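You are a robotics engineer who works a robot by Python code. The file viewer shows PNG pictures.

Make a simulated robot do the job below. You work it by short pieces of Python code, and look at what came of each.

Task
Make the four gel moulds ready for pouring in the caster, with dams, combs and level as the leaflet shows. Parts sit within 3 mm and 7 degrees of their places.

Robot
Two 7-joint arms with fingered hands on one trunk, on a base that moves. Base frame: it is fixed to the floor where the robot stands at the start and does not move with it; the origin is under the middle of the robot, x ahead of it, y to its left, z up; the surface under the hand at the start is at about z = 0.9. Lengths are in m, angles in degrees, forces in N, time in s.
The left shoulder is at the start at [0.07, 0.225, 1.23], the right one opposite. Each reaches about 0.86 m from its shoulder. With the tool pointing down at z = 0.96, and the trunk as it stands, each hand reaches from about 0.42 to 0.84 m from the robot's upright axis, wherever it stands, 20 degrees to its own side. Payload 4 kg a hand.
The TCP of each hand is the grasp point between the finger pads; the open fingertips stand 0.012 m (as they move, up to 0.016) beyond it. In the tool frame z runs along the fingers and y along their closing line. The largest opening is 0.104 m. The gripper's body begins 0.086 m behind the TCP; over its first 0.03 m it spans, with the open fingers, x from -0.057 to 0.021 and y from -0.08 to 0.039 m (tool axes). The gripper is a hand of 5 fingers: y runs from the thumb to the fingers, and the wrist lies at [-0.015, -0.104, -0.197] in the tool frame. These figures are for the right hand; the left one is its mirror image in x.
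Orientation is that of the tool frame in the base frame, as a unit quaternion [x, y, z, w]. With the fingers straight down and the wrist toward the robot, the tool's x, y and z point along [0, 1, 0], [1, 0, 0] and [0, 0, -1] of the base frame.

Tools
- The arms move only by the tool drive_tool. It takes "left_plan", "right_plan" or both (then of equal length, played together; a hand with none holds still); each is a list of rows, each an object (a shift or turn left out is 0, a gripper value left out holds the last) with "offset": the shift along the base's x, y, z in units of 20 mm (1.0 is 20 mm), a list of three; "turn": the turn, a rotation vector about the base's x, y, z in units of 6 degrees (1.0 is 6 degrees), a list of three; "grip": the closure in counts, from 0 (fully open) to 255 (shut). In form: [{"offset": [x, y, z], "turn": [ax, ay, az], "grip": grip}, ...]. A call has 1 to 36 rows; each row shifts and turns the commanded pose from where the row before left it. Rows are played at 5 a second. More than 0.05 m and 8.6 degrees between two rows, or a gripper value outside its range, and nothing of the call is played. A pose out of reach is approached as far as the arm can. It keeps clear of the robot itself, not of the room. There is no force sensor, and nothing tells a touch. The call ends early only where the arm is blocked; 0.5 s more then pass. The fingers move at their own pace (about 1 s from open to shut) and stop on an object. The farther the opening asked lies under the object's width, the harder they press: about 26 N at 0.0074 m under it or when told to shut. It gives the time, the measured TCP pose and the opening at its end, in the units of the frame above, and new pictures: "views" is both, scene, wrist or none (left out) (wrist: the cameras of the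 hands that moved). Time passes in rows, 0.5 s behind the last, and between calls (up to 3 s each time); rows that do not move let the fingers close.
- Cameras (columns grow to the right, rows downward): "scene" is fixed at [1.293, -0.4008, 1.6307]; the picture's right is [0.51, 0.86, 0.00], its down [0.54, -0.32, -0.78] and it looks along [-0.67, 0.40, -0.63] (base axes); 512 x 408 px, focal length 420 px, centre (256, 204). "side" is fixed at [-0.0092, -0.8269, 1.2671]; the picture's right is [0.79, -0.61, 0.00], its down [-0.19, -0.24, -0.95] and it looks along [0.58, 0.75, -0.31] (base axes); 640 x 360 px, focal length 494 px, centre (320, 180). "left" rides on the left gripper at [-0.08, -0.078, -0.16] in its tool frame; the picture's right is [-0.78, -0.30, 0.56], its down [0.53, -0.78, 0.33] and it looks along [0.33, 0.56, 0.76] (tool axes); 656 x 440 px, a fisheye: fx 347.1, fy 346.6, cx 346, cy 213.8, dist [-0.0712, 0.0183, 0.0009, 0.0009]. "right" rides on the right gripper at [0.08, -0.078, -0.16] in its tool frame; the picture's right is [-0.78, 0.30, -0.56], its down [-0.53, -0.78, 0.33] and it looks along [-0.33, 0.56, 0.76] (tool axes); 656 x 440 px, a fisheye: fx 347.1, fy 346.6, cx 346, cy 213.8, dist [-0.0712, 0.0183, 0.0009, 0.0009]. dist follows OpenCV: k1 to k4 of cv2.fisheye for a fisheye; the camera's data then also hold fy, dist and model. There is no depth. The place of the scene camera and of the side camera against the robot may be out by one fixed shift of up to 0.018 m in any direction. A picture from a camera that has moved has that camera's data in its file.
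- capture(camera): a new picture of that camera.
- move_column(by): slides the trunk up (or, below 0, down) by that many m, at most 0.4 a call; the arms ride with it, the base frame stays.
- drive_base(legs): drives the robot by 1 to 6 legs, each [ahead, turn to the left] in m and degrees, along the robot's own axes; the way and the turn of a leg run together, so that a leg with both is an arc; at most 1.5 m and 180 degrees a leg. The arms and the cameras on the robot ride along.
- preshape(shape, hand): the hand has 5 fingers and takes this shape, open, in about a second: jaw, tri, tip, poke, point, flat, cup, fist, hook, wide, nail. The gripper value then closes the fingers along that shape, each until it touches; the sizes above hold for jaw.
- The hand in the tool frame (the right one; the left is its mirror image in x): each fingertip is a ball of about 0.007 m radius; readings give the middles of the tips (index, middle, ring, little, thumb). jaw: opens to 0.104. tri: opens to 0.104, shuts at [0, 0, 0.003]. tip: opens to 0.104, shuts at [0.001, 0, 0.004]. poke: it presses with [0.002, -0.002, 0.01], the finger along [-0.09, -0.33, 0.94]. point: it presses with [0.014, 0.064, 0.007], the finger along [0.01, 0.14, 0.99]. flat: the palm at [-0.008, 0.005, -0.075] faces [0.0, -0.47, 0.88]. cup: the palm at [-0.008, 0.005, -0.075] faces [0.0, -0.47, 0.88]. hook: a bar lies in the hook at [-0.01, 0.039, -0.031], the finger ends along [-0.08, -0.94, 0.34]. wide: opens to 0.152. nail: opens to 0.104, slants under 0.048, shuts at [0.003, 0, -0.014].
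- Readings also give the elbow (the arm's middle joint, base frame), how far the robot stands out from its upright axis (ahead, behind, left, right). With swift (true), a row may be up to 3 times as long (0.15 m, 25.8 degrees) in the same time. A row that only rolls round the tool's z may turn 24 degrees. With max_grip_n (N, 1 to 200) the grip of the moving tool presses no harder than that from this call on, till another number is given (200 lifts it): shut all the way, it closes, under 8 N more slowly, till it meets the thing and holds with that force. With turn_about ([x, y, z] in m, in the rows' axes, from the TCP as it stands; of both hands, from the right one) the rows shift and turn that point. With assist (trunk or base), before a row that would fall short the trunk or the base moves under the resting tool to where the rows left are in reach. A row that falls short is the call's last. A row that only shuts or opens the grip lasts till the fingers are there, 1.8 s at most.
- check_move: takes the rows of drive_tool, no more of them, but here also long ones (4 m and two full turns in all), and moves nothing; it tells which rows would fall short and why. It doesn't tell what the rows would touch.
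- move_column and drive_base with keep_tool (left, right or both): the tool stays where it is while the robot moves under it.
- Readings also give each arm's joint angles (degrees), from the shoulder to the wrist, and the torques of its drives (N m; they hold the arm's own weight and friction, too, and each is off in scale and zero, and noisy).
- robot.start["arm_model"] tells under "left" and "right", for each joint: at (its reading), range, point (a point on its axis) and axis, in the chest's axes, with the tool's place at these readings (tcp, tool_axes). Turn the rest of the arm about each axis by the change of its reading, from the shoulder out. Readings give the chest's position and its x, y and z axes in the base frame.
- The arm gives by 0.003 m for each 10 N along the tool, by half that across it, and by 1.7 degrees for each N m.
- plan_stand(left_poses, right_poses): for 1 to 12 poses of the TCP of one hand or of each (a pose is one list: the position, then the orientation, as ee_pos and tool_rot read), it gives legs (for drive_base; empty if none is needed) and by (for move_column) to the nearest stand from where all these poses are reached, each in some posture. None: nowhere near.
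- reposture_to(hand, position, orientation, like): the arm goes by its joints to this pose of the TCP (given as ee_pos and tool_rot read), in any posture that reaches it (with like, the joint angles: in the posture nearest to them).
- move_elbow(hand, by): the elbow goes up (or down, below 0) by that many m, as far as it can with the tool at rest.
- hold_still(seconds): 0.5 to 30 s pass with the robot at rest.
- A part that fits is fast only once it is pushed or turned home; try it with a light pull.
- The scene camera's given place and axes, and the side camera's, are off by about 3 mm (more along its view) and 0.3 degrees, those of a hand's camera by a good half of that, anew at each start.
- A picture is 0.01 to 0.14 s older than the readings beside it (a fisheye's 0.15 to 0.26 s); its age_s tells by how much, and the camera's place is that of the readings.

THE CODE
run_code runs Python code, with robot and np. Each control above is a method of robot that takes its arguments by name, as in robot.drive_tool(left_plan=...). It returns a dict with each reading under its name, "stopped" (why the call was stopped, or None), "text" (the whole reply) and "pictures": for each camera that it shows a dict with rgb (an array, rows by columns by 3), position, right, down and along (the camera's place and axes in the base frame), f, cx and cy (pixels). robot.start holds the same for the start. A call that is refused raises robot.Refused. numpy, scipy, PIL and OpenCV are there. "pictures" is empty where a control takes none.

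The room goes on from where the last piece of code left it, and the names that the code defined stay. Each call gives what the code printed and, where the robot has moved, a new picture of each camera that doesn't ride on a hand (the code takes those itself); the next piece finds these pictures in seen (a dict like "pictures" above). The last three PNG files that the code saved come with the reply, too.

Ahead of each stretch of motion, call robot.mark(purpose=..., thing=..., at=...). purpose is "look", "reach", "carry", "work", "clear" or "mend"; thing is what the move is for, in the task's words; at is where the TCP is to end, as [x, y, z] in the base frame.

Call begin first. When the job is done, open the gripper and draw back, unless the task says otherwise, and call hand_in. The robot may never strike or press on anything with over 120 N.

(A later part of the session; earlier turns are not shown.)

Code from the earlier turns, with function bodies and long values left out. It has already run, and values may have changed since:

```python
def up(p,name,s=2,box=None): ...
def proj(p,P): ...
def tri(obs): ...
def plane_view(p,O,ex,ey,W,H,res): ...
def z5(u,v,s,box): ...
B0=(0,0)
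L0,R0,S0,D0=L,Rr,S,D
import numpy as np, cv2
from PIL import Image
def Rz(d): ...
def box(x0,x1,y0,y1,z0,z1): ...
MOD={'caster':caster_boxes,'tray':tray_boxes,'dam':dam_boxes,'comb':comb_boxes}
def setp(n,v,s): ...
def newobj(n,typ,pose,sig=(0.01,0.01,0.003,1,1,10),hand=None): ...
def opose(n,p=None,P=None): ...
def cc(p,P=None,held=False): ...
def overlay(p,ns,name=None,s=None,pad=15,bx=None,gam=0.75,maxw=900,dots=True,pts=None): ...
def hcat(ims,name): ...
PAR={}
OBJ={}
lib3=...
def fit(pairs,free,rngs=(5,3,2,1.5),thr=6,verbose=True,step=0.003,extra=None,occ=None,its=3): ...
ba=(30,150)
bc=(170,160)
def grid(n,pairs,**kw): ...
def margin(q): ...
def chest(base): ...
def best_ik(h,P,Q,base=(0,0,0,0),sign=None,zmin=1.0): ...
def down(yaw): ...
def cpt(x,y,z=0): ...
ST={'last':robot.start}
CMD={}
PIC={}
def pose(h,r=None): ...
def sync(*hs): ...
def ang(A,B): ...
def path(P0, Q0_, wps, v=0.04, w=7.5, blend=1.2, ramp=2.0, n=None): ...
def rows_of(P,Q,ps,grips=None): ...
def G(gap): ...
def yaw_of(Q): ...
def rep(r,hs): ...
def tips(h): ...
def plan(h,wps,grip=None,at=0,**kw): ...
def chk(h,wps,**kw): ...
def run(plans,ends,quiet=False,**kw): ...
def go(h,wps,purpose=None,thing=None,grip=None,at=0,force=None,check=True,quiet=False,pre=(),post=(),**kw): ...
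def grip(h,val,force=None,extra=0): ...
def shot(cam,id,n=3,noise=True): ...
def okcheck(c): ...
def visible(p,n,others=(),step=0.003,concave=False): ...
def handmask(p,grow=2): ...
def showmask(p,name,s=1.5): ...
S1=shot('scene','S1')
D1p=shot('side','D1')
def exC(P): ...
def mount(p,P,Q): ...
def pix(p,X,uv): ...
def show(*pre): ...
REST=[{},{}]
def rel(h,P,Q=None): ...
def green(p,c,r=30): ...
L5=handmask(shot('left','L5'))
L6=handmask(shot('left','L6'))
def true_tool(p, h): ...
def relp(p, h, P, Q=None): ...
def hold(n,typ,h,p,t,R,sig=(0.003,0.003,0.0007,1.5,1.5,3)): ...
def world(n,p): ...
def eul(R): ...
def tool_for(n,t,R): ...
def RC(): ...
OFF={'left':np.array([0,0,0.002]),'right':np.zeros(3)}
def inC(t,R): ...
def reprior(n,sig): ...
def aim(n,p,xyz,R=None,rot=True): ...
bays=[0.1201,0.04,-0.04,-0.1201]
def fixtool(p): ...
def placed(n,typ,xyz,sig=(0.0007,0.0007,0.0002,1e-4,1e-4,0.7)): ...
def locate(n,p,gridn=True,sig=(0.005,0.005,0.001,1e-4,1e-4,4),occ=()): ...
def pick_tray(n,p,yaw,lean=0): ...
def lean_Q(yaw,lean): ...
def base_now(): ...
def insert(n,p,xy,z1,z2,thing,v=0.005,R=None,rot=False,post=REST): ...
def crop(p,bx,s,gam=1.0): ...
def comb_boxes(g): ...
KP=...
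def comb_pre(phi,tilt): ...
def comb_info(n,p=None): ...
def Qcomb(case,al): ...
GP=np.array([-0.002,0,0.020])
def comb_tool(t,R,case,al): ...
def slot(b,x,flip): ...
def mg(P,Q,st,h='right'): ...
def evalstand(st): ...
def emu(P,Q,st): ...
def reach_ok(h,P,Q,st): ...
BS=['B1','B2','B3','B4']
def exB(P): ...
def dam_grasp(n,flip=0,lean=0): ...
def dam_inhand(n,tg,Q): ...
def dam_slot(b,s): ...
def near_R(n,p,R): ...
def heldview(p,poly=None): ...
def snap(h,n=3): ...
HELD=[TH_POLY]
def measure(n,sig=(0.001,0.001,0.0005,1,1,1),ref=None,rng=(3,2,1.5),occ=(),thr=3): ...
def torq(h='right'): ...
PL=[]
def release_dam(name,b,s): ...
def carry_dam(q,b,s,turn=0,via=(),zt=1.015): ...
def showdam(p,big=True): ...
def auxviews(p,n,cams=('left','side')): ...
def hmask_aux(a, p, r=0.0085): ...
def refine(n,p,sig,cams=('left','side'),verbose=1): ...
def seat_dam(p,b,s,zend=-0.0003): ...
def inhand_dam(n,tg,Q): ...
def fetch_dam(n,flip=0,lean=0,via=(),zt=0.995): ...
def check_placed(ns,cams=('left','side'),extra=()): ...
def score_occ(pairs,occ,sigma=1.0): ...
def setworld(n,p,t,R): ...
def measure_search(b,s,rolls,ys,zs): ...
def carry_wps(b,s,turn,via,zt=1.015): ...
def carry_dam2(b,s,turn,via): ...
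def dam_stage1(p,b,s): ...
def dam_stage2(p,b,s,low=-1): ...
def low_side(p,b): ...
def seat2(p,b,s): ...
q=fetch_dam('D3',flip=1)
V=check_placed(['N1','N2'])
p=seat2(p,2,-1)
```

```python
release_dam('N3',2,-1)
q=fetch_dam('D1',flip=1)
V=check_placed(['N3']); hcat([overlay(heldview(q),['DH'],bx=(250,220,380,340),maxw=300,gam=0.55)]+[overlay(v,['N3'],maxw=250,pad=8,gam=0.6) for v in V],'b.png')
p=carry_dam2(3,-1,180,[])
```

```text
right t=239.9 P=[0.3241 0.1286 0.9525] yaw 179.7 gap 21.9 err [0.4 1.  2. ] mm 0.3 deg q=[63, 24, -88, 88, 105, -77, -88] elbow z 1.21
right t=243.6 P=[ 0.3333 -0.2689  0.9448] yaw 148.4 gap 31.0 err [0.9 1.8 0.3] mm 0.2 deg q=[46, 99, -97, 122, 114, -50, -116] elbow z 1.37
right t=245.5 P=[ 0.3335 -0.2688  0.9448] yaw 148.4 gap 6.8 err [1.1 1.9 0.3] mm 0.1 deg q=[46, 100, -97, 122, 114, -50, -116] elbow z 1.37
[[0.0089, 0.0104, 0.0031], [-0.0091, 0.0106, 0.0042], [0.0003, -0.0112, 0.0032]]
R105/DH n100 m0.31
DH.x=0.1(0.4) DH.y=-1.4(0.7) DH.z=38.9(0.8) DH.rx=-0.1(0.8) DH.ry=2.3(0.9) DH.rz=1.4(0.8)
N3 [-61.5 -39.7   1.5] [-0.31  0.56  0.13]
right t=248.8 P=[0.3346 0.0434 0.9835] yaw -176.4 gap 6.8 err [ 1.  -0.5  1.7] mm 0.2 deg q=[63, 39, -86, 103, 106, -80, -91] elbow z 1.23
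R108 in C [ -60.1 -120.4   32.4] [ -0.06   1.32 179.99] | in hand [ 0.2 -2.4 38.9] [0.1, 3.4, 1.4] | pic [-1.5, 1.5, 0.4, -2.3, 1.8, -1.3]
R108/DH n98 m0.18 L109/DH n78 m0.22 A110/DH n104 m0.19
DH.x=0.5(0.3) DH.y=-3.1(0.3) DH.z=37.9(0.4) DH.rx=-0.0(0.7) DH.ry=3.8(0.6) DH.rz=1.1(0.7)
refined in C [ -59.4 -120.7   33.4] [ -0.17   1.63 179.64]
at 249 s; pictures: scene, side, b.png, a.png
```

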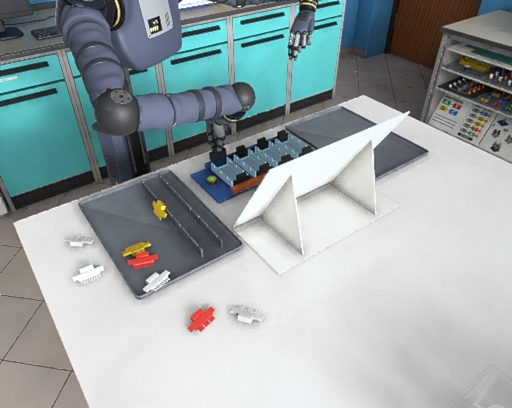

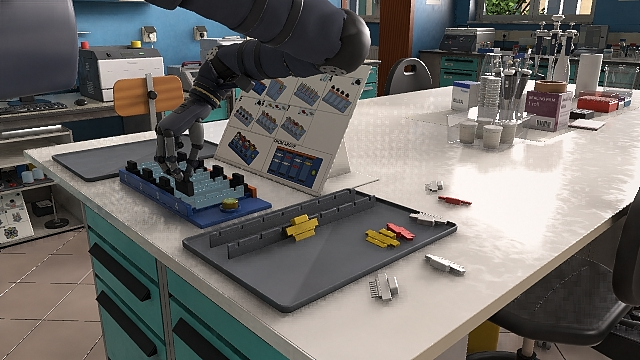

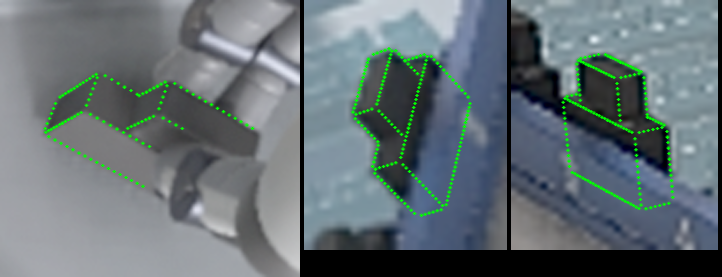

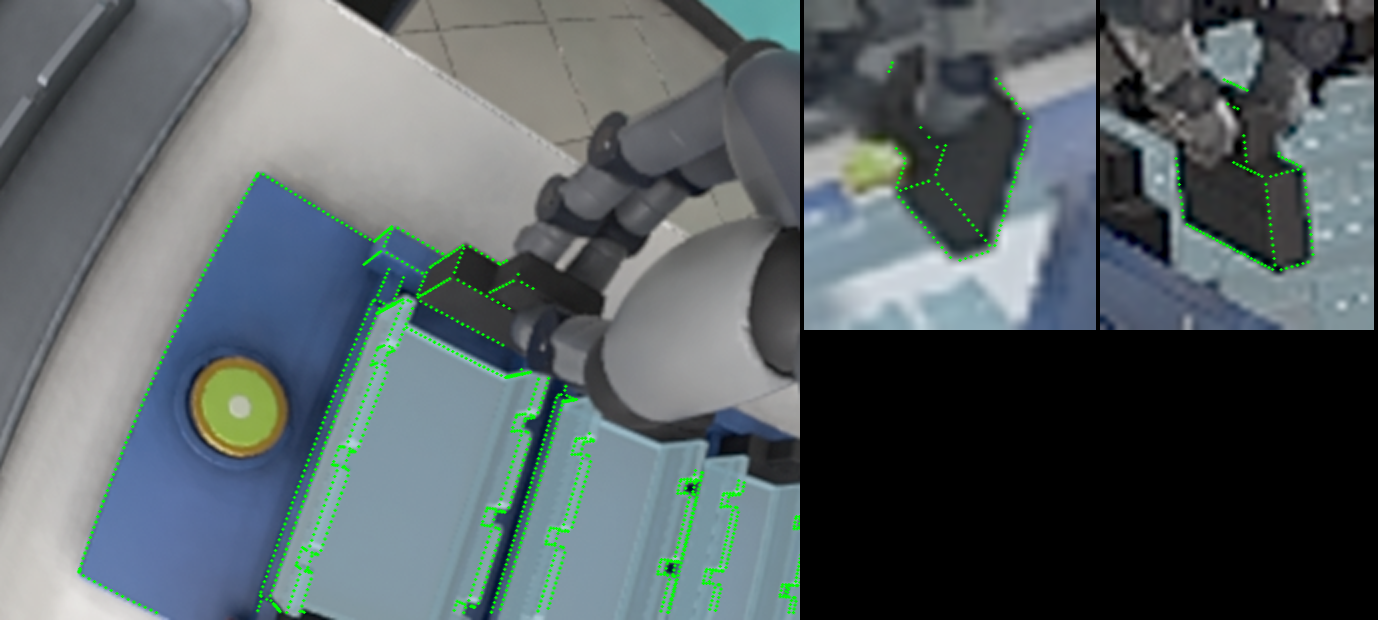

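```python
p=seat2(p,3,-1)
```

```text
right t=250.9 P=[0.3338 0.0458 0.966 ] yaw -175.9 gap 6.5 err [1.6 1.4 1.1] mm 0.4 deg q=[61, 38, -86, 100, 106, -81, -93] elbow z 1.22
torques [13.07  0.61  6.19  2.23  0.78  0.09 -0.1 ]
R111 in C [ -61.3 -119.9   16.5] [   0.78   -0.12 -179.83] | in hand [ 1.  -3.6 38.1] [0.3, 3.7, 1.2] | pic [-0.4, 1.3, 1.0, -1.0, 2.3, -2.2]
refined in C [ -61.4 -120.    16.3] [   1.08   -0.07 -179.7 ]
right t=253.4 P=[0.3335 0.0431 0.9511] yaw -176.2 gap 6.0 err [ 1.6 -0.5  1.8] mm 0.1 deg q=[59, 38, -86, 99, 105, -79, -95] elbow z 1.21
torques [11.69  1.44  5.    1.63  0.42 -0.1  -0.03]
R114 in C [ -62.1 -120.5    1.1] [  -0.19   -0.3  -180.  ] | in hand [ 0.9 -3.2 38.2] [0.7, 3.4, 1.3] | pic [-1.2, 0.0, -0.1, -0.2, 1.1, -2.1]
refined in C [ -62.  -120.7    1.5] [  -0.01   -0.42 -179.91]
at 253 s; pictures: scene, side, a.png, b.png
```

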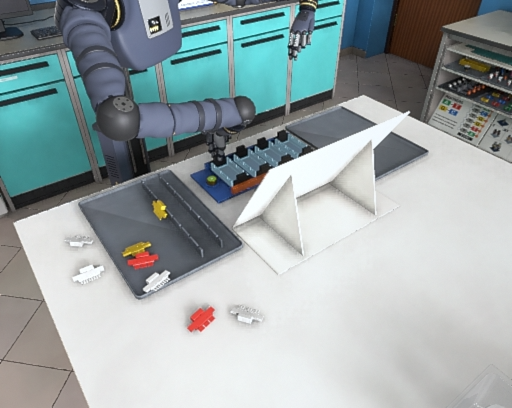

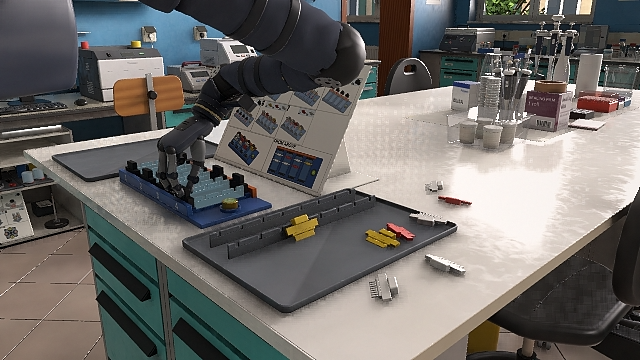

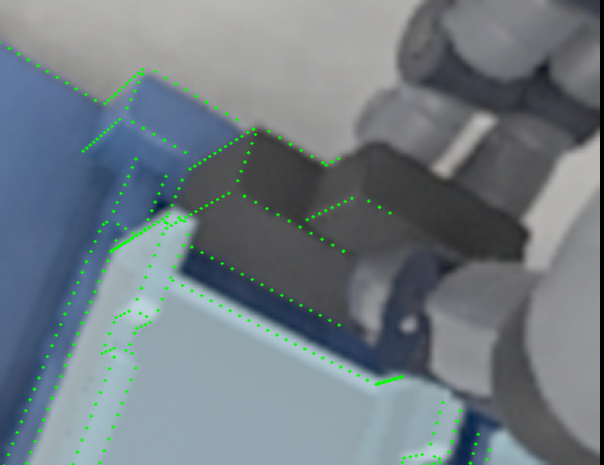

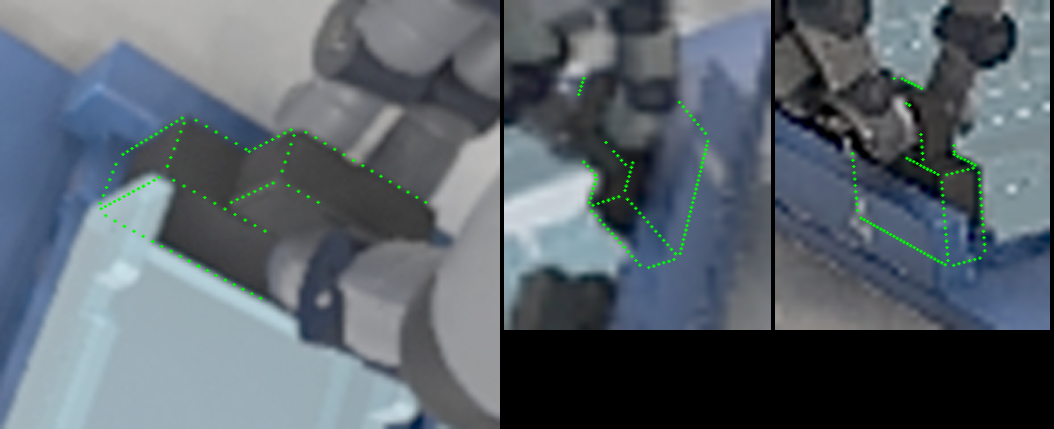

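```python
MOD['rail']=lambda g: np.array([box(-g('r.a'),g('r.a'),s*g('r.s')-g('r.t'),s*g('r.s')+g('r.t'),0,g('r.h')) for s in (-1,1)])
exec(lib3.replace("'level':'v.'","'level':'v.','ring':'g.','rail':'r.'"))
print(tri([(cc(S1),*z5(562,157,5,ba)),(cc(D1p),*z5(232,338,4,bc)),(cc(L5),*z5(817,93,2,B0))]))
print(tri([(cc(S1),*z5(857,495,5,ba)),(cc(D1p),*z5(820,143,4,bc)),(cc(R0),*z5(532,589,2,B0))]))
print(tri([(cc(S1),*z5(647,122,5,ba)),(cc(D1p),*z5(160,297,4,bc)),(cc(L5),*z5(876,153,2,B0))]))
for k,v in dict(a=0.172,s=0.027,t=0.002,h=0.024).items(): setp('r.'+k,v,0.002 if k!='t' else 0.0004)
newobj('RK','rail',(0.48,-0.147,0.004,0,0,5),(0.004,0.004,0.0007,1e-4,1e-4,1)); OBJ['RK']['ontable']=True
prs=[(v,'RK') for v in (S1,D1p,L5,L6,R0)]
fit(prs,['RK.','r.'],rngs=(4,3,2,1.5),occ=['Y1','D2'])
t,R=opose('RK'); tc,Rc=opose('Y1')
for k,x in dict(pinch=GP*[0,1,1],top_lo=[0.00575,0,0.024],bot_lo=[0.00575,0,0.013],teeth=[0,0,-0.014]).items(): print(k,((tc+Rc@x-t)@R*1000).round(1))
hcat([overlay(L5,['RK','Y1'],maxw=800),overlay(D1p,['RK','Y1'],maxw=700)],'a.png')
```

```text
(array([ 0.30889332, -0.18425892,  0.9275303 ]), [array([-0.1, -0.6]), array([-0.2,  0.9]), array([-1.4,  1.1])])
(array([ 0.6448733 , -0.15686214,  0.9286861 ]), [array([0.2, 0.7]), array([-1. , -0.4]), array([1.1, 0.4])])
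(array([ 0.30381394, -0.13156622,  0.9283722 ]), [array([-0.1, -0.2]), array([-0.4,  0.3]), array([-1. ,  0.8])])
S1/RK n640 m0.38 D1/RK n836 m0.37 L5/RK n293 m0.18 L6/RK n294 m0.21 R0/RK n321 m0.22
RK.x=474.9(0.6) RK.y=-146.8(0.1) RK.z=-0.2(0.1) RK.rz=4.9(0.0) r.a=170.7(0.6) r.s=27.1(0.1) r.t=0.2(0.1) r.h=27.0(0.1)
pinch [-30. -30.  33.]
top_lo [-30.1 -23.1  33.6]
bot_lo [-30.  -28.5  24.1]
teeth [-29.7 -46.9   3.5]
at 253 s; pictures: a.png
```

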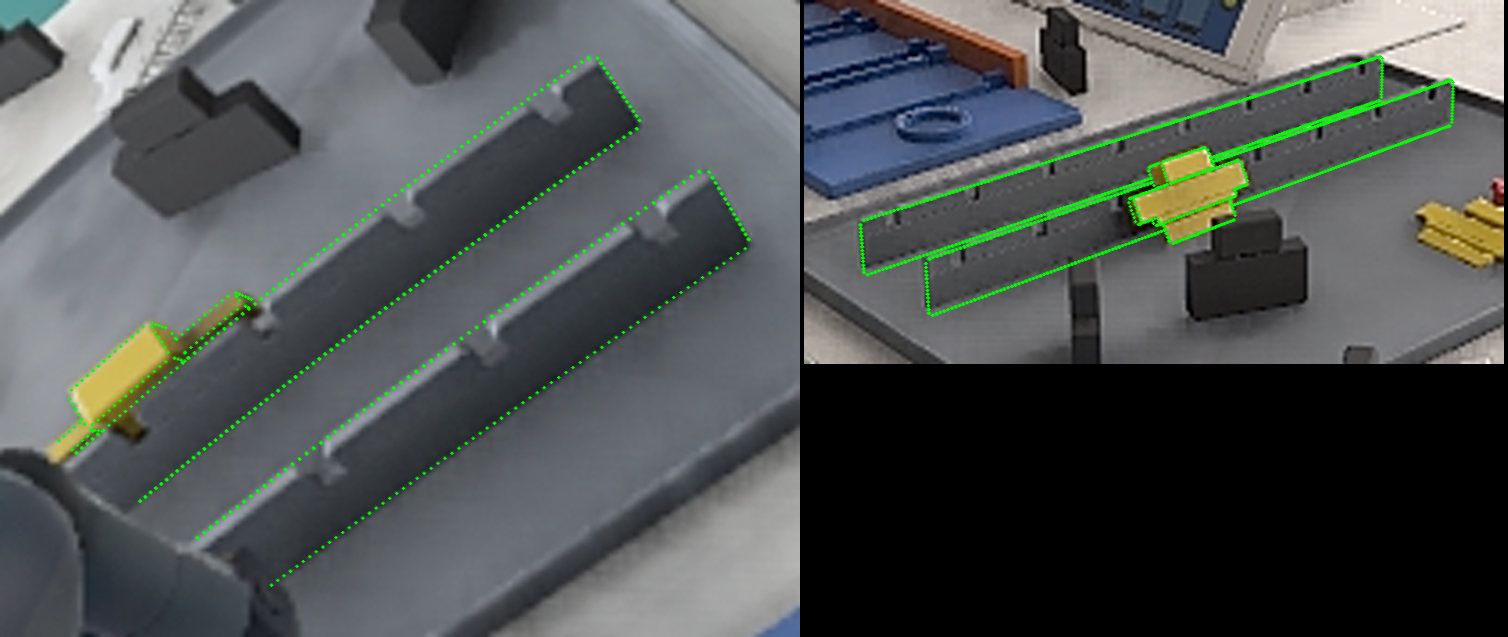

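```python
GP=np.array([-0.0017,0,0.0205])
st=base_now()
for al in (0,10,20,30): print(al,best_ik('right',*comb_tool(*opose('Y1'),'A',al),st,sign=-1)[:2],best_ik('right',*comb_tool(*slot(3,0.035,0),'A',al),st,sign=-1)[:2])
release_dam('N4',3,-1)
OFF['right']=np.array([0.0015,0.0005,0.0012])
Pg,Qg=comb_tool(*opose('Y1'),'A',10); Pc=CMD['right'][0]; hov=Pg-OFF['right']-Qg[:,2]*0.045
go('right',[(Pc+[0,0,0.02],None,1.5),(Pc+[0.01,-0.02,0.05],None),(hov+[0,0,0.02],Qg),(hov,Qg,1.5)],'reach','yellow comb',grip=0,at=4)
ST['last']=robot.preshape(shape='tip',hand='right'); print(tips('right')); run({'right':[{}]},{})
p=snap('right'); up(p,'a.png',2)
V=check_placed(['N4'])
```

```text
0 (26, array([  79.,   50., -121.,   93.,  109.,  -89., -103.])) (29, array([  6.,  21., -12., 115.,  47., -85., -36.]))
10 (28, array([  76.,   58., -113.,   97.,  106.,  -87., -109.])) (24, array([  0.,  13.,  -8., 120.,  34., -85., -45.]))
20 (33, array([  76.,   64., -112.,  100.,  108.,  -82., -118.])) (19, array([ -6.,   9.,  -8., 125.,  24., -79., -52.]))
30 (37, array([  75.,   69., -110.,  102.,  110.,  -77., -128.])) (17, array([-11.,  10., -12., 127.,  16., -69., -53.]))
right t=254.9 P=[0.3334 0.0433 0.9491] yaw -176.2 gap 19.6 err [ 1.5 -0.3 -0.2] mm 0.1 deg q=[59, 38, -86, 99, 105, -79, -95] elbow z 1.21
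right t=257.3 P=[ 0.4483 -0.1641  0.9812] yaw -174.5 gap 97.0 err [3.7 0.5 0.4] mm 0.2 deg q=[64, 60, -90, 100, 102, -100, -104] elbow z 1.27
[[ 0.0007  0.0579  0.003 ]
 [-0.0087 -0.0028 -0.0466]
 [-0.0255 -0.0072 -0.0547]
 [-0.0366 -0.008  -0.0622]
 [-0.0001 -0.0598  0.0021]]
right t=258.6 P=[ 0.4483 -0.1638  0.9814] yaw -174.4 gap 102.4 err [3.7 0.8 0.6] mm 0.2 deg q=[64, 60, -90, 100, 102, -100, -104] elbow z 1.27
N4 [ -61.9 -120.5    1.6] [0.49 0.34 0.5 ]
at 259 s; pictures: scene, side, a.png
```

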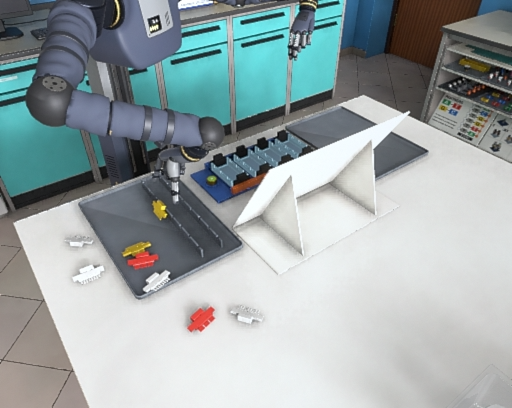

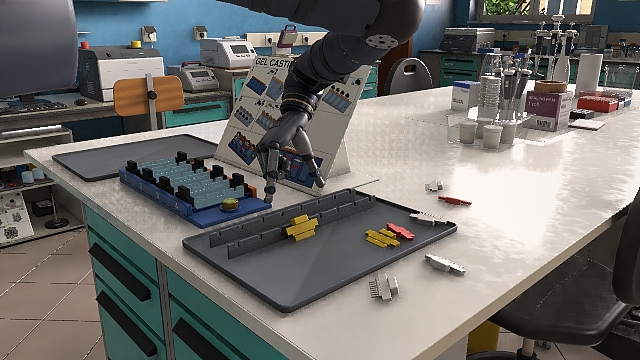

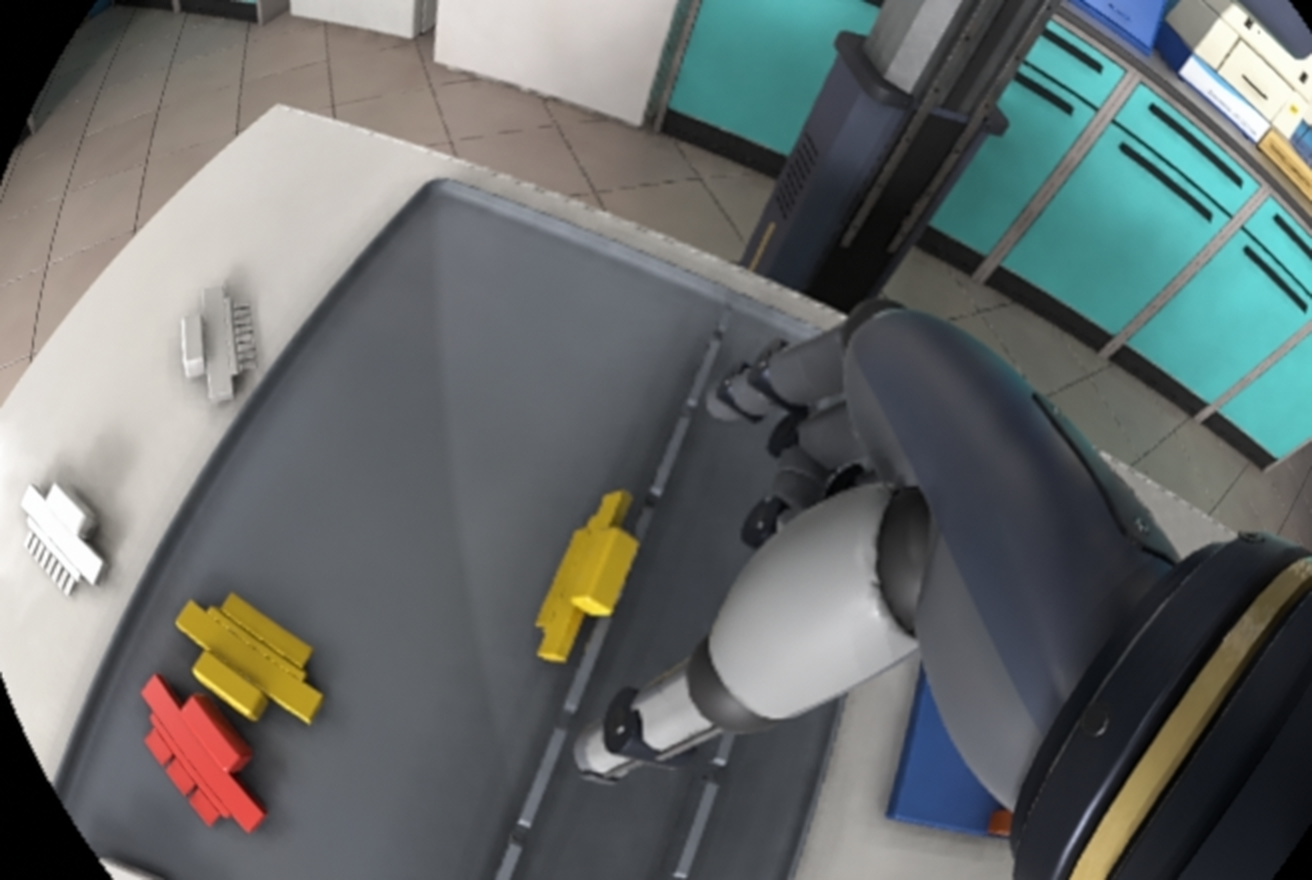

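```python
pY=p; S4=shot('scene','S4');D5p=shot('side','D5')
setp('r.t',0.002,0.0001);setp('r.h',0.0225,0.001);setp('RK.z',0.004,0.0003)
near=['Y1','Y2','R2','W3','W4']
for n in KP: reprior(n,(0.003,0.003,0.001,4,3,1.5))
fit([(pY,n) for n in near],['pic.%s.'%pY['id']],rngs=(4,3,2),verbose=0,step=0.002); show('pic.'+pY['id'])
for k in ('t3',): setp('k.t3',0.00075,0.0002)
kp=[(v,n) for n in near for v in (pY,S4,D5p)]+[(R0,'Y2'),(R0,'W3'),(L5,'Y2'),(L5,'Y1')]+[(v,n) for n in ('W1','R1','W2') for v in (S4,D5p,R0)]
fit(kp,[n+'.' for n in KP]+['k.','pic.%s.'%pY['id']],rngs=(2,1.5,1.2),verbose=0,step=0.002); show('k.','pic.'+pY['id'])
for n in KP: print(comb_info(n))
def tipview(p,bx,s=7,gam=0.7):
    im=crop(p,bx,s,gam); P,Q=p['tool']['right']; c=cc(p,None,True)
    for i in (0,4):
        X=P+Q@p['tips']['right'][i]; u=(proj(c,X)[0]-bx[:2]+0.5)*s-0.5; cv2.circle(im,(int(u[0]),int(u[1])),int(s*0.007*347/np.linalg.norm(X-c['position'])),(255,0,0),1)
    return im
hcat([overlay(pY,['Y1'],maxw=550),overlay(pY,['Y2','R2'],maxw=550),np.vstack([tipview(pY,(340,175,390,215)),tipview(pY,(275,355,325,395))])],'a.png')
```

```text
pic.R117.0=0.0 pic.R117.1=0.6 pic.R117.2=0.5 pic.R117.3=-0.4 pic.R117.4=-0.8 pic.R117.5=-1.1
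k.t=2.2 k.w=34.1 k.h=12.5 k.t2=5.6 k.w2=14.5 k.h1=13.0 k.h2=23.9 k.w4=24.6 k.h4=3.2 k.t3=0.4 k.w3=21.2 k.h3=14.1 pic.R117.0=-0.2 pic.R117.1=0.4 pic.R117.2=0.1 pic.R117.3=-0.4 pic.R117.4=-0.2 pic.R117.5=-0.4
W1 handle [ 0.8486 -0.1559  0.9083] phi -48.4 tilt 6.9 roll 1.6
R1 handle [ 0.7916 -0.2374  0.9079] phi -159.5 tilt 10.8 roll -0.1
W2 handle [ 0.6563 -0.2817  0.9112] phi -155.5 tilt -2.7 roll -0.5
R2 handle [ 0.5769 -0.2788  0.9121] phi 165.5 tilt 11.4 roll 0.4
Y2 handle [ 0.557  -0.2828  0.9116] phi 2.4 tilt 8.2 roll -0.2
W3 handle [ 0.5505 -0.4013  0.9077] phi -178.0 tilt 7.3 roll -0.1
W4 handle [ 0.4474 -0.4038  0.9094] phi -38.4 tilt 9.8 roll -0.2
Y1 handle [ 0.4476 -0.1803  0.9339] phi 95.5 tilt 60.4 roll -0.2
at 259 s; pictures: a.png
```

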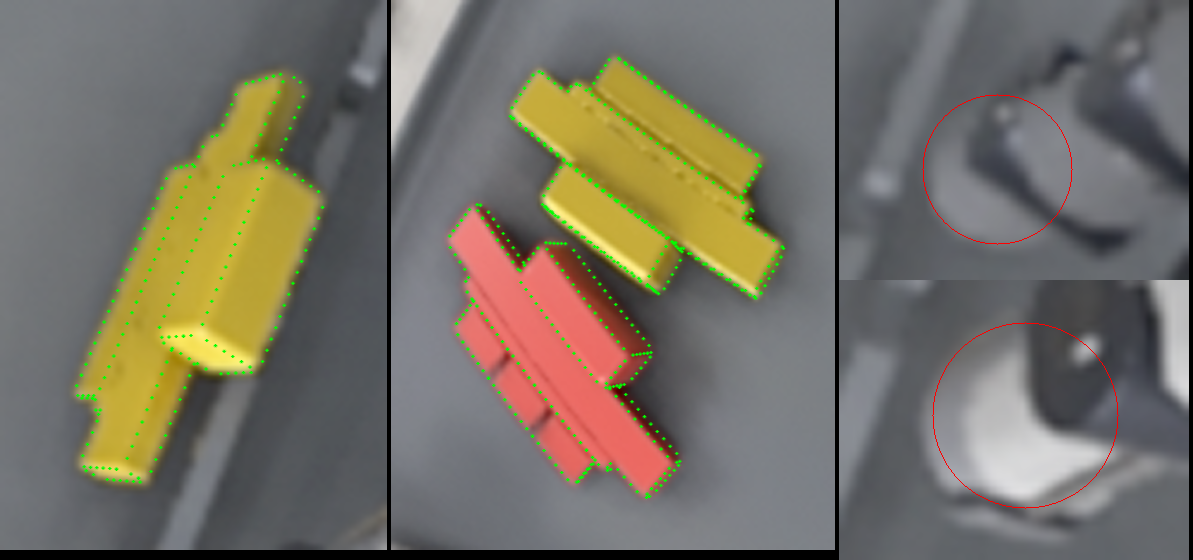

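```python
setp('k.t3',0.00075,0.0001)
TIP=np.array([0.0003,0,0.0035])
def comb_tool(t,R,case,al):
    Q=R@Qcomb(case,al); return t+R@GP-Q@TIP,Q
Pg,Qg=comb_tool(*opose('Y1'),'A',10)
go('right',[relp(pY,'right',Pg,Qg)],'reach','yellow comb',v=0.012,grip=G(0.040),post=REST)
def tips_in(n,p):
    P,Q=true_tool(p,'right'); t,R=opose(n) if OBJ[n]['hand'] is None else world(n,p); return [((P+Q@p['tips']['right'][i]-t)@R*1000).round(1).tolist() for i in (0,4)]
p=snap('right'); fit([(p,n) for n in near],['pic.%s.'%p['id']],rngs=(4,3,2,1.5),verbose=0,step=0.002); show('pic.'+p['id']); print(tips('right')[[0,4]].tolist(),tips_in('Y1',p))
hcat([overlay(p,['Y1'],bx=(270,200,410,360),maxw=600),tipview(p,(270,200,410,360),s=3.75)],'a.png')
```

```text
right t=260.5 P=[ 0.4444 -0.1781  0.9405] yaw -174.6 gap 41.5 err [1.8 1.7 1.8] mm 0.3 deg q=[60, 60, -91, 97, 99, -95, -108] elbow z 1.26
pic.R120.0=-0.2 pic.R120.1=0.2 pic.R120.2=-0.3 pic.R120.3=-0.5 pic.R120.4=-0.7 pic.R120.5=0.2
[[0.0009, 0.0269, 0.0039], [0.0007, -0.0274, 0.003]] [[-2.9, 29.1, 21.1], [-2.5, -25.2, 21.8]]
at 261 s; pictures: scene, side, a.png
```

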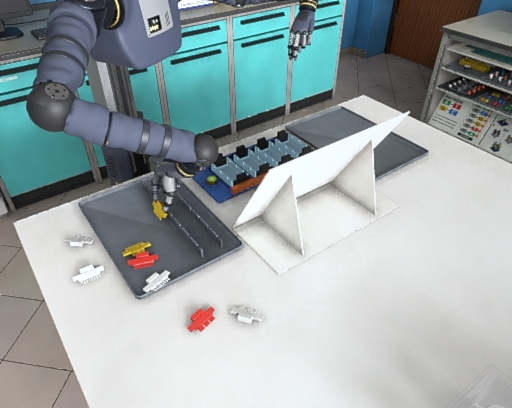

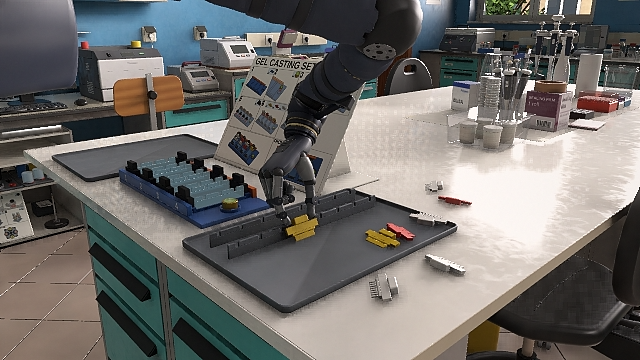

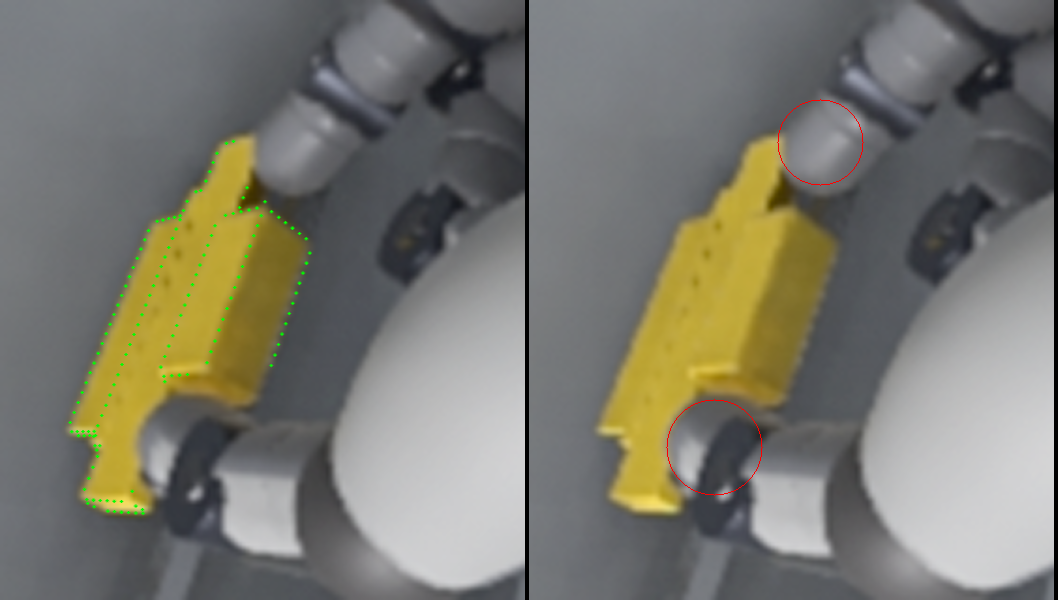

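```python
go('right',[relp(p,'right',Pg+Qg@[0,0.0005,0])],'reach','yellow comb',v=0.003,ramp=1)
grip('right',255,force=9,extra=2); print(tips('right')[[0,4]].tolist())
def comb_hold(n,p):
    t,R=opose(n); hold('KH','comb','right',p,t,R,(0.002,0.002,0.002,3,5,3))
def tmask(p):
    q=dict(p); handmask(q,grow=0); return q
p=snap('right'); fit([(p,n) for n in near if n!='Y1'],['pic.%s.'%p['id']],rngs=(4,3,2,1.5),verbose=0,step=0.002)
comb_hold('Y1',p); fit([(p,'KH')],['KH.'],rngs=(3,2,1.5),step=0.002); print(tips_in('KH',p),comb_info('KH',p))
hcat([overlay(p,['KH'],bx=(270,200,410,360),maxw=600),tipview(p,(270,200,410,360),s=3.75)],'a.png')
```

```text
right t=261.1 P=[ 0.4454 -0.1804  0.939 ] yaw -174.6 gap 41.5 err [ 1.2 -0.6  1.3] mm 0.1 deg q=[60, 60, -91, 97, 99, -95, -108] elbow z 1.26
right t=263.0 P=[ 0.4455 -0.1807  0.9389] yaw -174.6 gap 28.6 err [ 1.3 -0.9  1.2] mm 0.3 deg q=[60, 60, -91, 97, 99, -95, -108] elbow z 1.25
[[0.0005, 0.0206, 0.0039], [-0.0001, -0.0197, 0.0021]]
R121/KH n89 m0.30
KH.x=0.6(0.6) KH.y=-0.4(0.5) KH.z=23.2(1.4) KH.rx=1.0(1.0) KH.ry=-0.0(0.5) KH.rz=0.9(0.7)
[[-2.9, 21.3, 18.7], [-3.1, -18.9, 21.1]] KH handle [ 0.4473 -0.1803  0.9338] phi 93.6 tilt 60.4 roll 1.1
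at 263 s; pictures: scene, side, a.png
```

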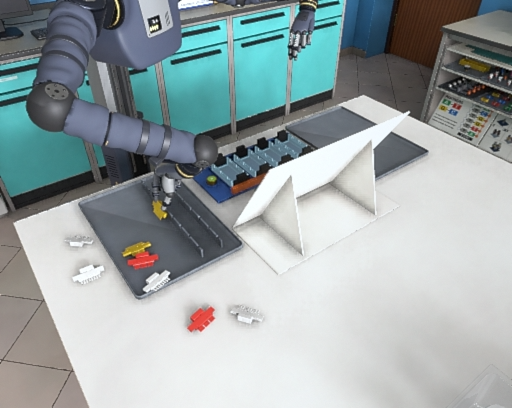

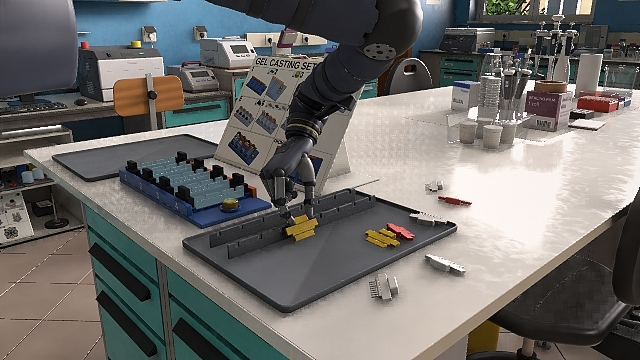

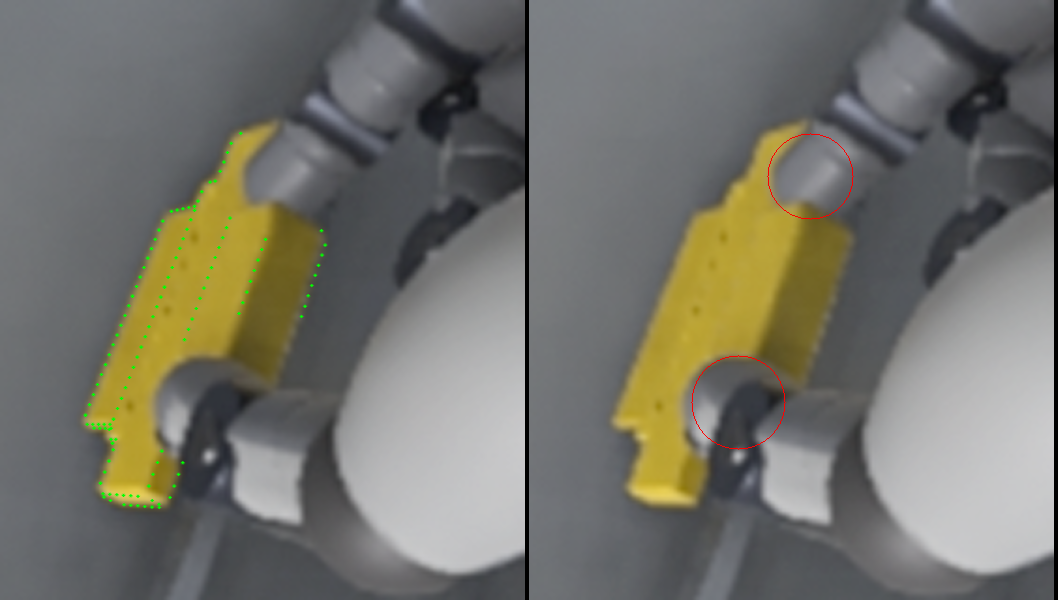

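```python
Pc=CMD['right'][0]
go('right',[(Pc+[0,-0.002,0.03],None)],'carry','yellow comb',v=0.012,post=REST)
def thumbmask(p):
    # thumb and palm only, fingers as small discs
    q=dict(p); handmask(q,grow=0,fingers=False); m=q['mask'].astype(np.uint8); P,Q=p['tool']['right']; c=cc(p,None,True)
    for i,dirn in ((0,[0,0.008,-0.018]),(4,[0,-0.004,-0.018])):
        for k in (0,0.5,1,1.5):
            X=P+Q@(p['tips']['right'][i]+k*np.array(dirn)); u=proj(c,X)[0]; cv2.circle(m,(int(u[0]*8),int(u[1]*8)),int(8*((0.0082+0.003*min(k,1))*347/np.linalg.norm(X-c['position']))),1,-1,8,3)
    q['mask']=m>0; return q
p=snap('right'); ph=thumbmask(p); reprior('KH',(0.002,0.002,0.002,3,5,3)); fit([(ph,'KH')],['KH.'],rngs=(3,2,1.5),step=0.002); print(tips_in('KH',p),comb_info('KH',p))
overlay(ph,['KH'],'a.png',bx=(270,200,410,360),maxw=500);
```

```text
right t=264.5 P=[ 0.4461 -0.1822  0.9702] yaw -174.6 gap 28.5 err [ 1.9 -0.4  2.5] mm 0.3 deg q=[62, 62, -90, 100, 101, -98, -106] elbow z 1.27
R122/KH n94 m0.24
KH.x=0.5(0.5) KH.y=-0.5(0.5) KH.z=23.4(1.2) KH.rx=1.2(0.9) KH.ry=-0.0(0.4) KH.rz=1.0(0.6)
[[-3.1, 21.5, 18.9], [-3.3, -18.8, 21.5]] KH handle [ 0.4479 -0.1805  0.964 ] phi 93.3 tilt 60.4 roll 1.3
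at 265 s; pictures: scene, side, a.png
```

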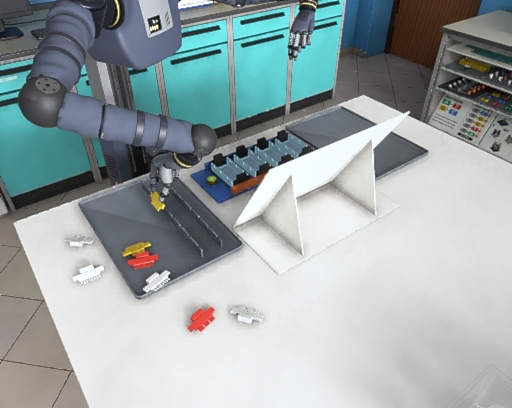

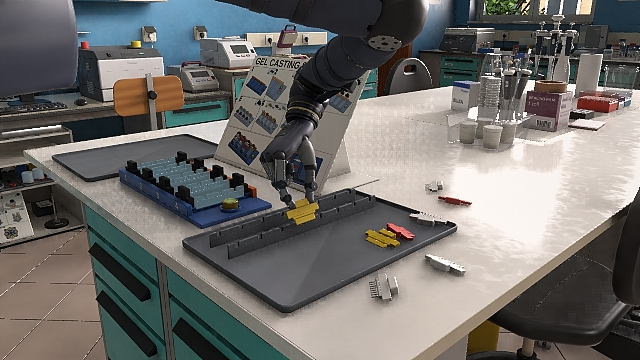

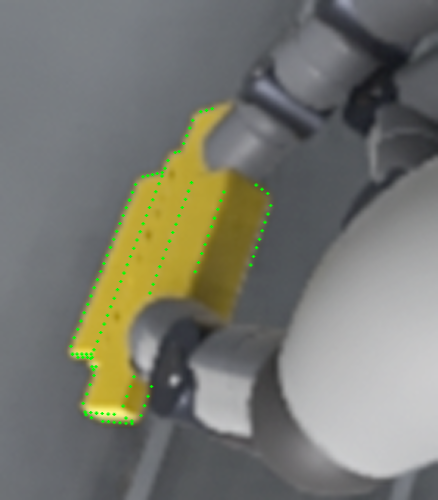

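```python
HELD[0]=None; KPL=[]
def comb_target(b,x,z,dy=0):
    t,R=opose(BS[b]); c,Rc=opose('C'); l=(t-c)@Rc; return (l[0]+x*PAR['t.n'],l[1]+dy,z)
def comb_R(flip): return RC()@Rz(180*flip)
def measure_comb(b,sig=(0.001,0.001,0.001,1.5,2,1.5),aux=True,verbose=0):
    p=snap('right'); p['held']=thumbmask(p); reprior('KH',sig)
    fit([(p,r) for r in ['C']+BS+PL+KPL],['pic.%s.'%p['id']],rngs=(4,3,2,1.5),occ=['KH'],verbose=0)
    fit([(p['held'],'KH')],['KH.'],rngs=(3,2,1.5),verbose=0,step=0.002,occ=['C']+BS+PL+KPL)
    print(p['id'],'in C',*inC(*world('KH',p)),'| pic',[round(PAR['pic.%s.%d'%(p['id'],i)]*1000,1) for i in range(6)])
    p['ax']=[]
    if aux:
        p['ax']=[hmask_aux(a_,p) for a_ in auxviews(p,'KH')]; reprior('KH',sig)
        fit([(p['held'],'KH')]+[(a_,'KH') for a_ in p['ax']],['KH.'],rngs=(2,1.5,1.2),verbose=verbose,step=0.002,occ=['C']+BS+PL+KPL)
        print('refined',*inC(*world('KH',p)),'tips',tips_in('KH',p))
    return p
def show_comb(p,b,name='a.png',dots=True):
    hcat([overlay(p['held'],['KH',BS[b]],bx=(235,185,425,385),maxw=720,dots=dots)]+[overlay(a_,['KH'],maxw=380,pad=10,dots=dots) for a_ in p['ax']],name)
Ph,Qh=tool_for('KH',cpt(*comb_target(3,1,0.035)),comb_R(0)); print(Ph,yaw_of(Qh),Qh[:,2]); Ph=Ph-OFF['right']; Pc,Qc=CMD['right']
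go('right',[((Pc[0],Pc[1],1.01),None),((Ph[0],Ph[1],1.015),Qh),(Ph,Qh,2.5)],'carry','yellow comb',post=REST,blend=1.0)
p=measure_comb(3,verbose=1); show_comb(p,3)
```

```text
[0.42977167 0.05284835 0.96903669] 94.43362692697731 [ 0.17115315 -0.00397577 -0.98523642]
right t=268.8 P=[0.4308 0.0525 0.9705] yaw 94.4 gap 28.6 err [2.5 0.2 2.7] mm 0.3 deg q=[55, 58, -85, 121, 46, -44, 9] elbow z 1.24
R123 in C [  39.5 -120.2   35.8] [-1.1  -0.36  0.38] | pic [-1.0, 0.9, -0.2, -0.1, 1.7, -0.9]
R123/KH n92 m0.17 L124/KH n94 m0.41 A125/KH n118 m0.32
KH.x=-0.0(0.2) KH.y=-0.3(0.3) KH.z=23.3(0.5) KH.rx=-0.7(0.7) KH.ry=-0.9(0.5) KH.rz=1.2(0.4)
refined [  39.5 -120.2   35.9] [-1.78 -0.47  0.12] tips [[-3.2, 20.7, 19.4], [-3.5, -19.7, 20.7]]
at 269 s; pictures: scene, side, a.png
```

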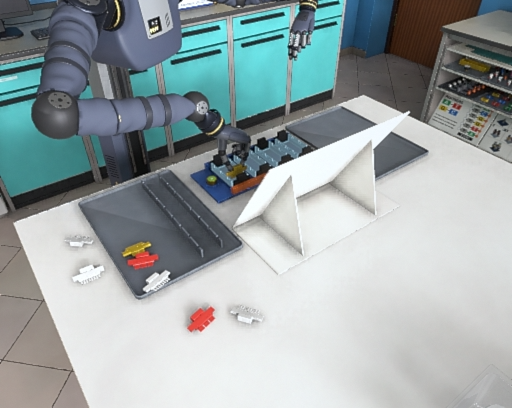

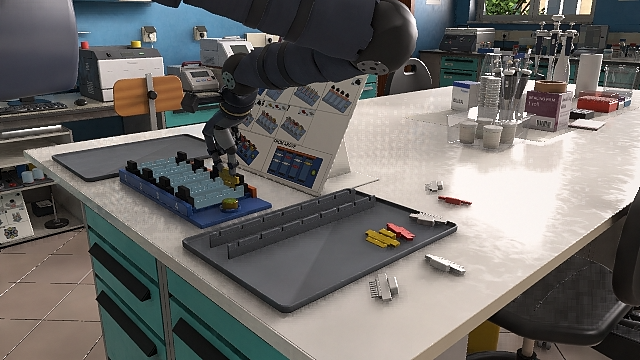

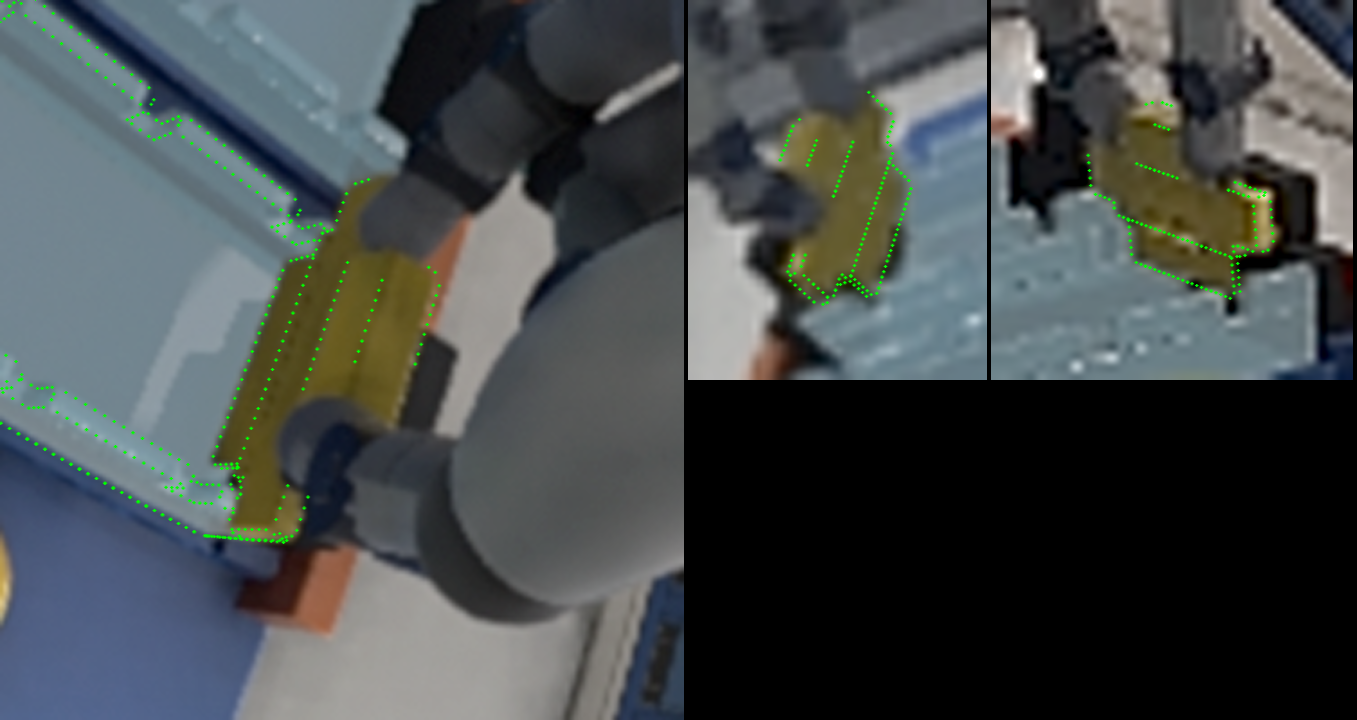

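```python
pk=p
def orthoC(p,x0,x1,y0,y1,z,res=0.0002,gam=1.3):
    c,Rc=opose('C'); im=plane_view(cc(p),cpt(x0,y1,z),Rc[:,0],-Rc[:,1],int((x1-x0)/res),int((y1-y0)/res),res).astype(float)
    lo,hi=np.percentile(im,1),np.percentile(im,99.5); im=np.ascontiguousarray(np.clip((im-lo)/(hi-lo),0,1)**gam*255).astype(np.uint8)
    for x in (-0.055,-0.035,0,0.035,0.055):
        u=int(round((x-x0)/res)); cv2.line(im,(u,0),(u,12),(255,0,0),1); cv2.line(im,(u,im.shape[0]-12),(u,im.shape[0]),(255,0,0),1)
    return im
ims=[orthoC(PIC[k],-0.07,0.07,bays[3]+dy-0.008,bays[3]+dy+0.008,0.0285,0.000125) for k,dy in (('R108',0.027),('R108',-0.027),('R96',0.027),('R96',-0.027),('R123',0.027),('R123',-0.027),('R35',0.027))]
Image.fromarray(np.vstack([np.pad(i,((0,3),(0,0),(0,0))) for i in ims])).save('a.png')
late=[PIC[k] for k in ('R84','R96','R108','R72','R123','R42','R35')]
for n in BS: t_,R_=opose(n); reprior(n,(0.0007,0.0007,0.001,1e-4,1e-4,0.5))
setp('t.n',0.035,0.0005)
fit([(v,n) for v in late for n in BS],[n+'.' for n in BS]+['t.n','t.w','t.d','t.t','t.b'],rngs=(2,1.5,1.2),occ=['C']+PL,verbose=0); show('t.'); print([inC(*opose(n)) for n in BS])
```

```text
t.a=55.1 t.b=29.1 t.h=28.3 t.t=4.3 t.n=34.8 t.w=2.9 t.d=8.2 t.f=3.3
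[(array([ -0.1, 120.2,   0.4]), array([-0.  ,  0.  , -0.05])), (array([-0.3, 39.7,  0.4]), array([-0.  ,  0.  , -0.06])), (array([  0. , -40.6,   0.6]), array([-0.  ,  0.  , -0.04])), (array([  -0.1, -120.1,    0.3]), array([-0.  ,  0.  , -0.32]))]
at 269 s; pictures: a.png
```

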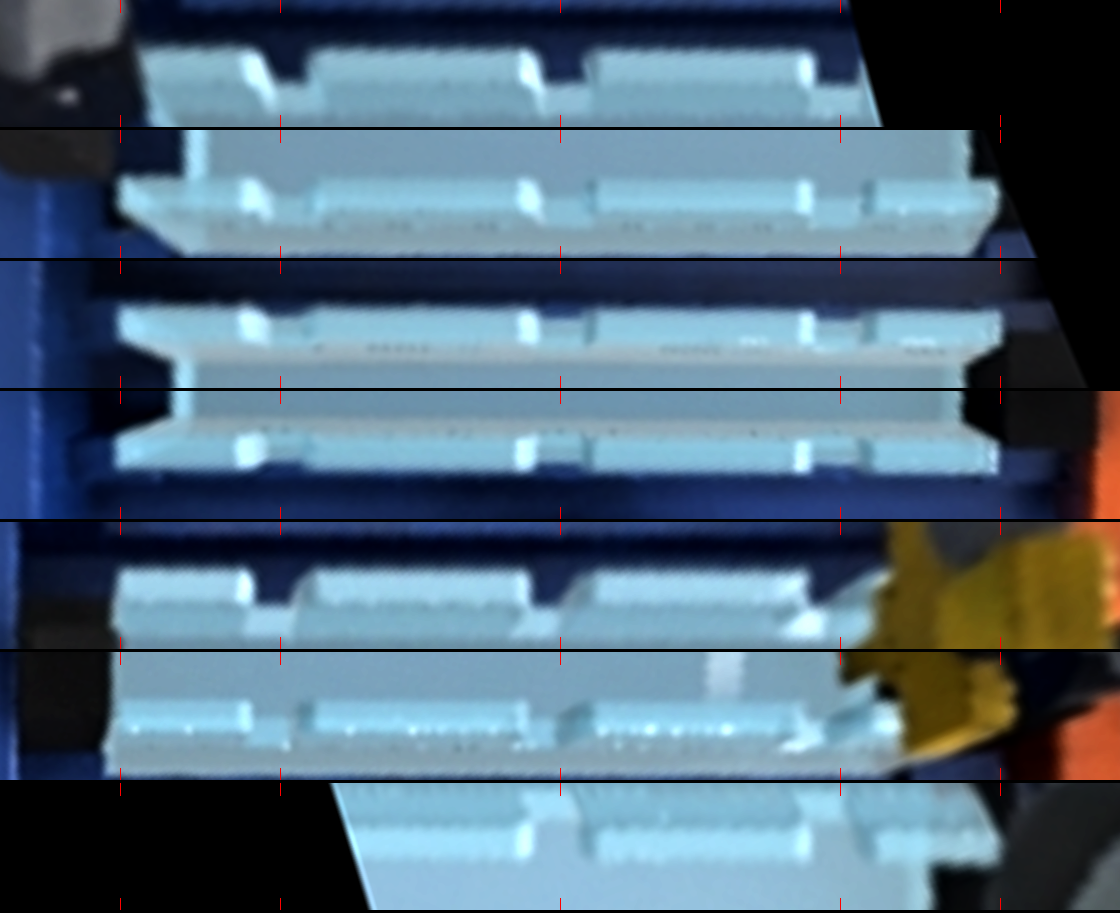

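```python
def comb_stage1(p,b,x,flip,z1=0.0255):
    R=comb_R(flip); ps=[aim('KH',p,comb_target(b,x,z),R) for z in (0.0335,0.031,0.0285,z1)]
    Pc,Qc=CMD['right']; d=np.linalg.norm(ps[0][0]-Pc); pre=path(Pc,Qc,[ps[0]],v=0.004,w=2,ramp=1)[0]
    R_=rows_of(Pc,Qc,pre)+[{}]+rows_of(*ps[0],ps[1:])
    robot.mark(purpose='carry',thing='comb',at=[round(float(x),4) for x in ps[-1][0]])
    run({'right':R_+REST},{'right':ps[-1]}); print('torques',torq())
    return measure_comb(b)
p=comb_stage1(pk,3,1,0); show_comb(p,3)
```

```text
right t=270.9 P=[0.4253 0.0517 0.9602] yaw 94.4 gap 28.4 err [1.5 0.3 2.8] mm 0.3 deg q=[52, 59, -85, 121, 43, -41, 10] elbow z 1.23
torques [10.    3.18  5.83  2.8  -0.29  0.7  -0.03]
R126 in C [  34.5 -120.2   25.5] [-0.05 -1.8  -0.25] | pic [-0.5, 1.8, 0.0, -0.3, 2.3, -0.6]
refined [  34.6 -120.3   25.5] [-0.21 -1.88 -0.33] tips [[-3.4, 20.5, 19.2], [-3.3, -19.8, 20.3]]
at 271 s; pictures: scene, side, a.png
```

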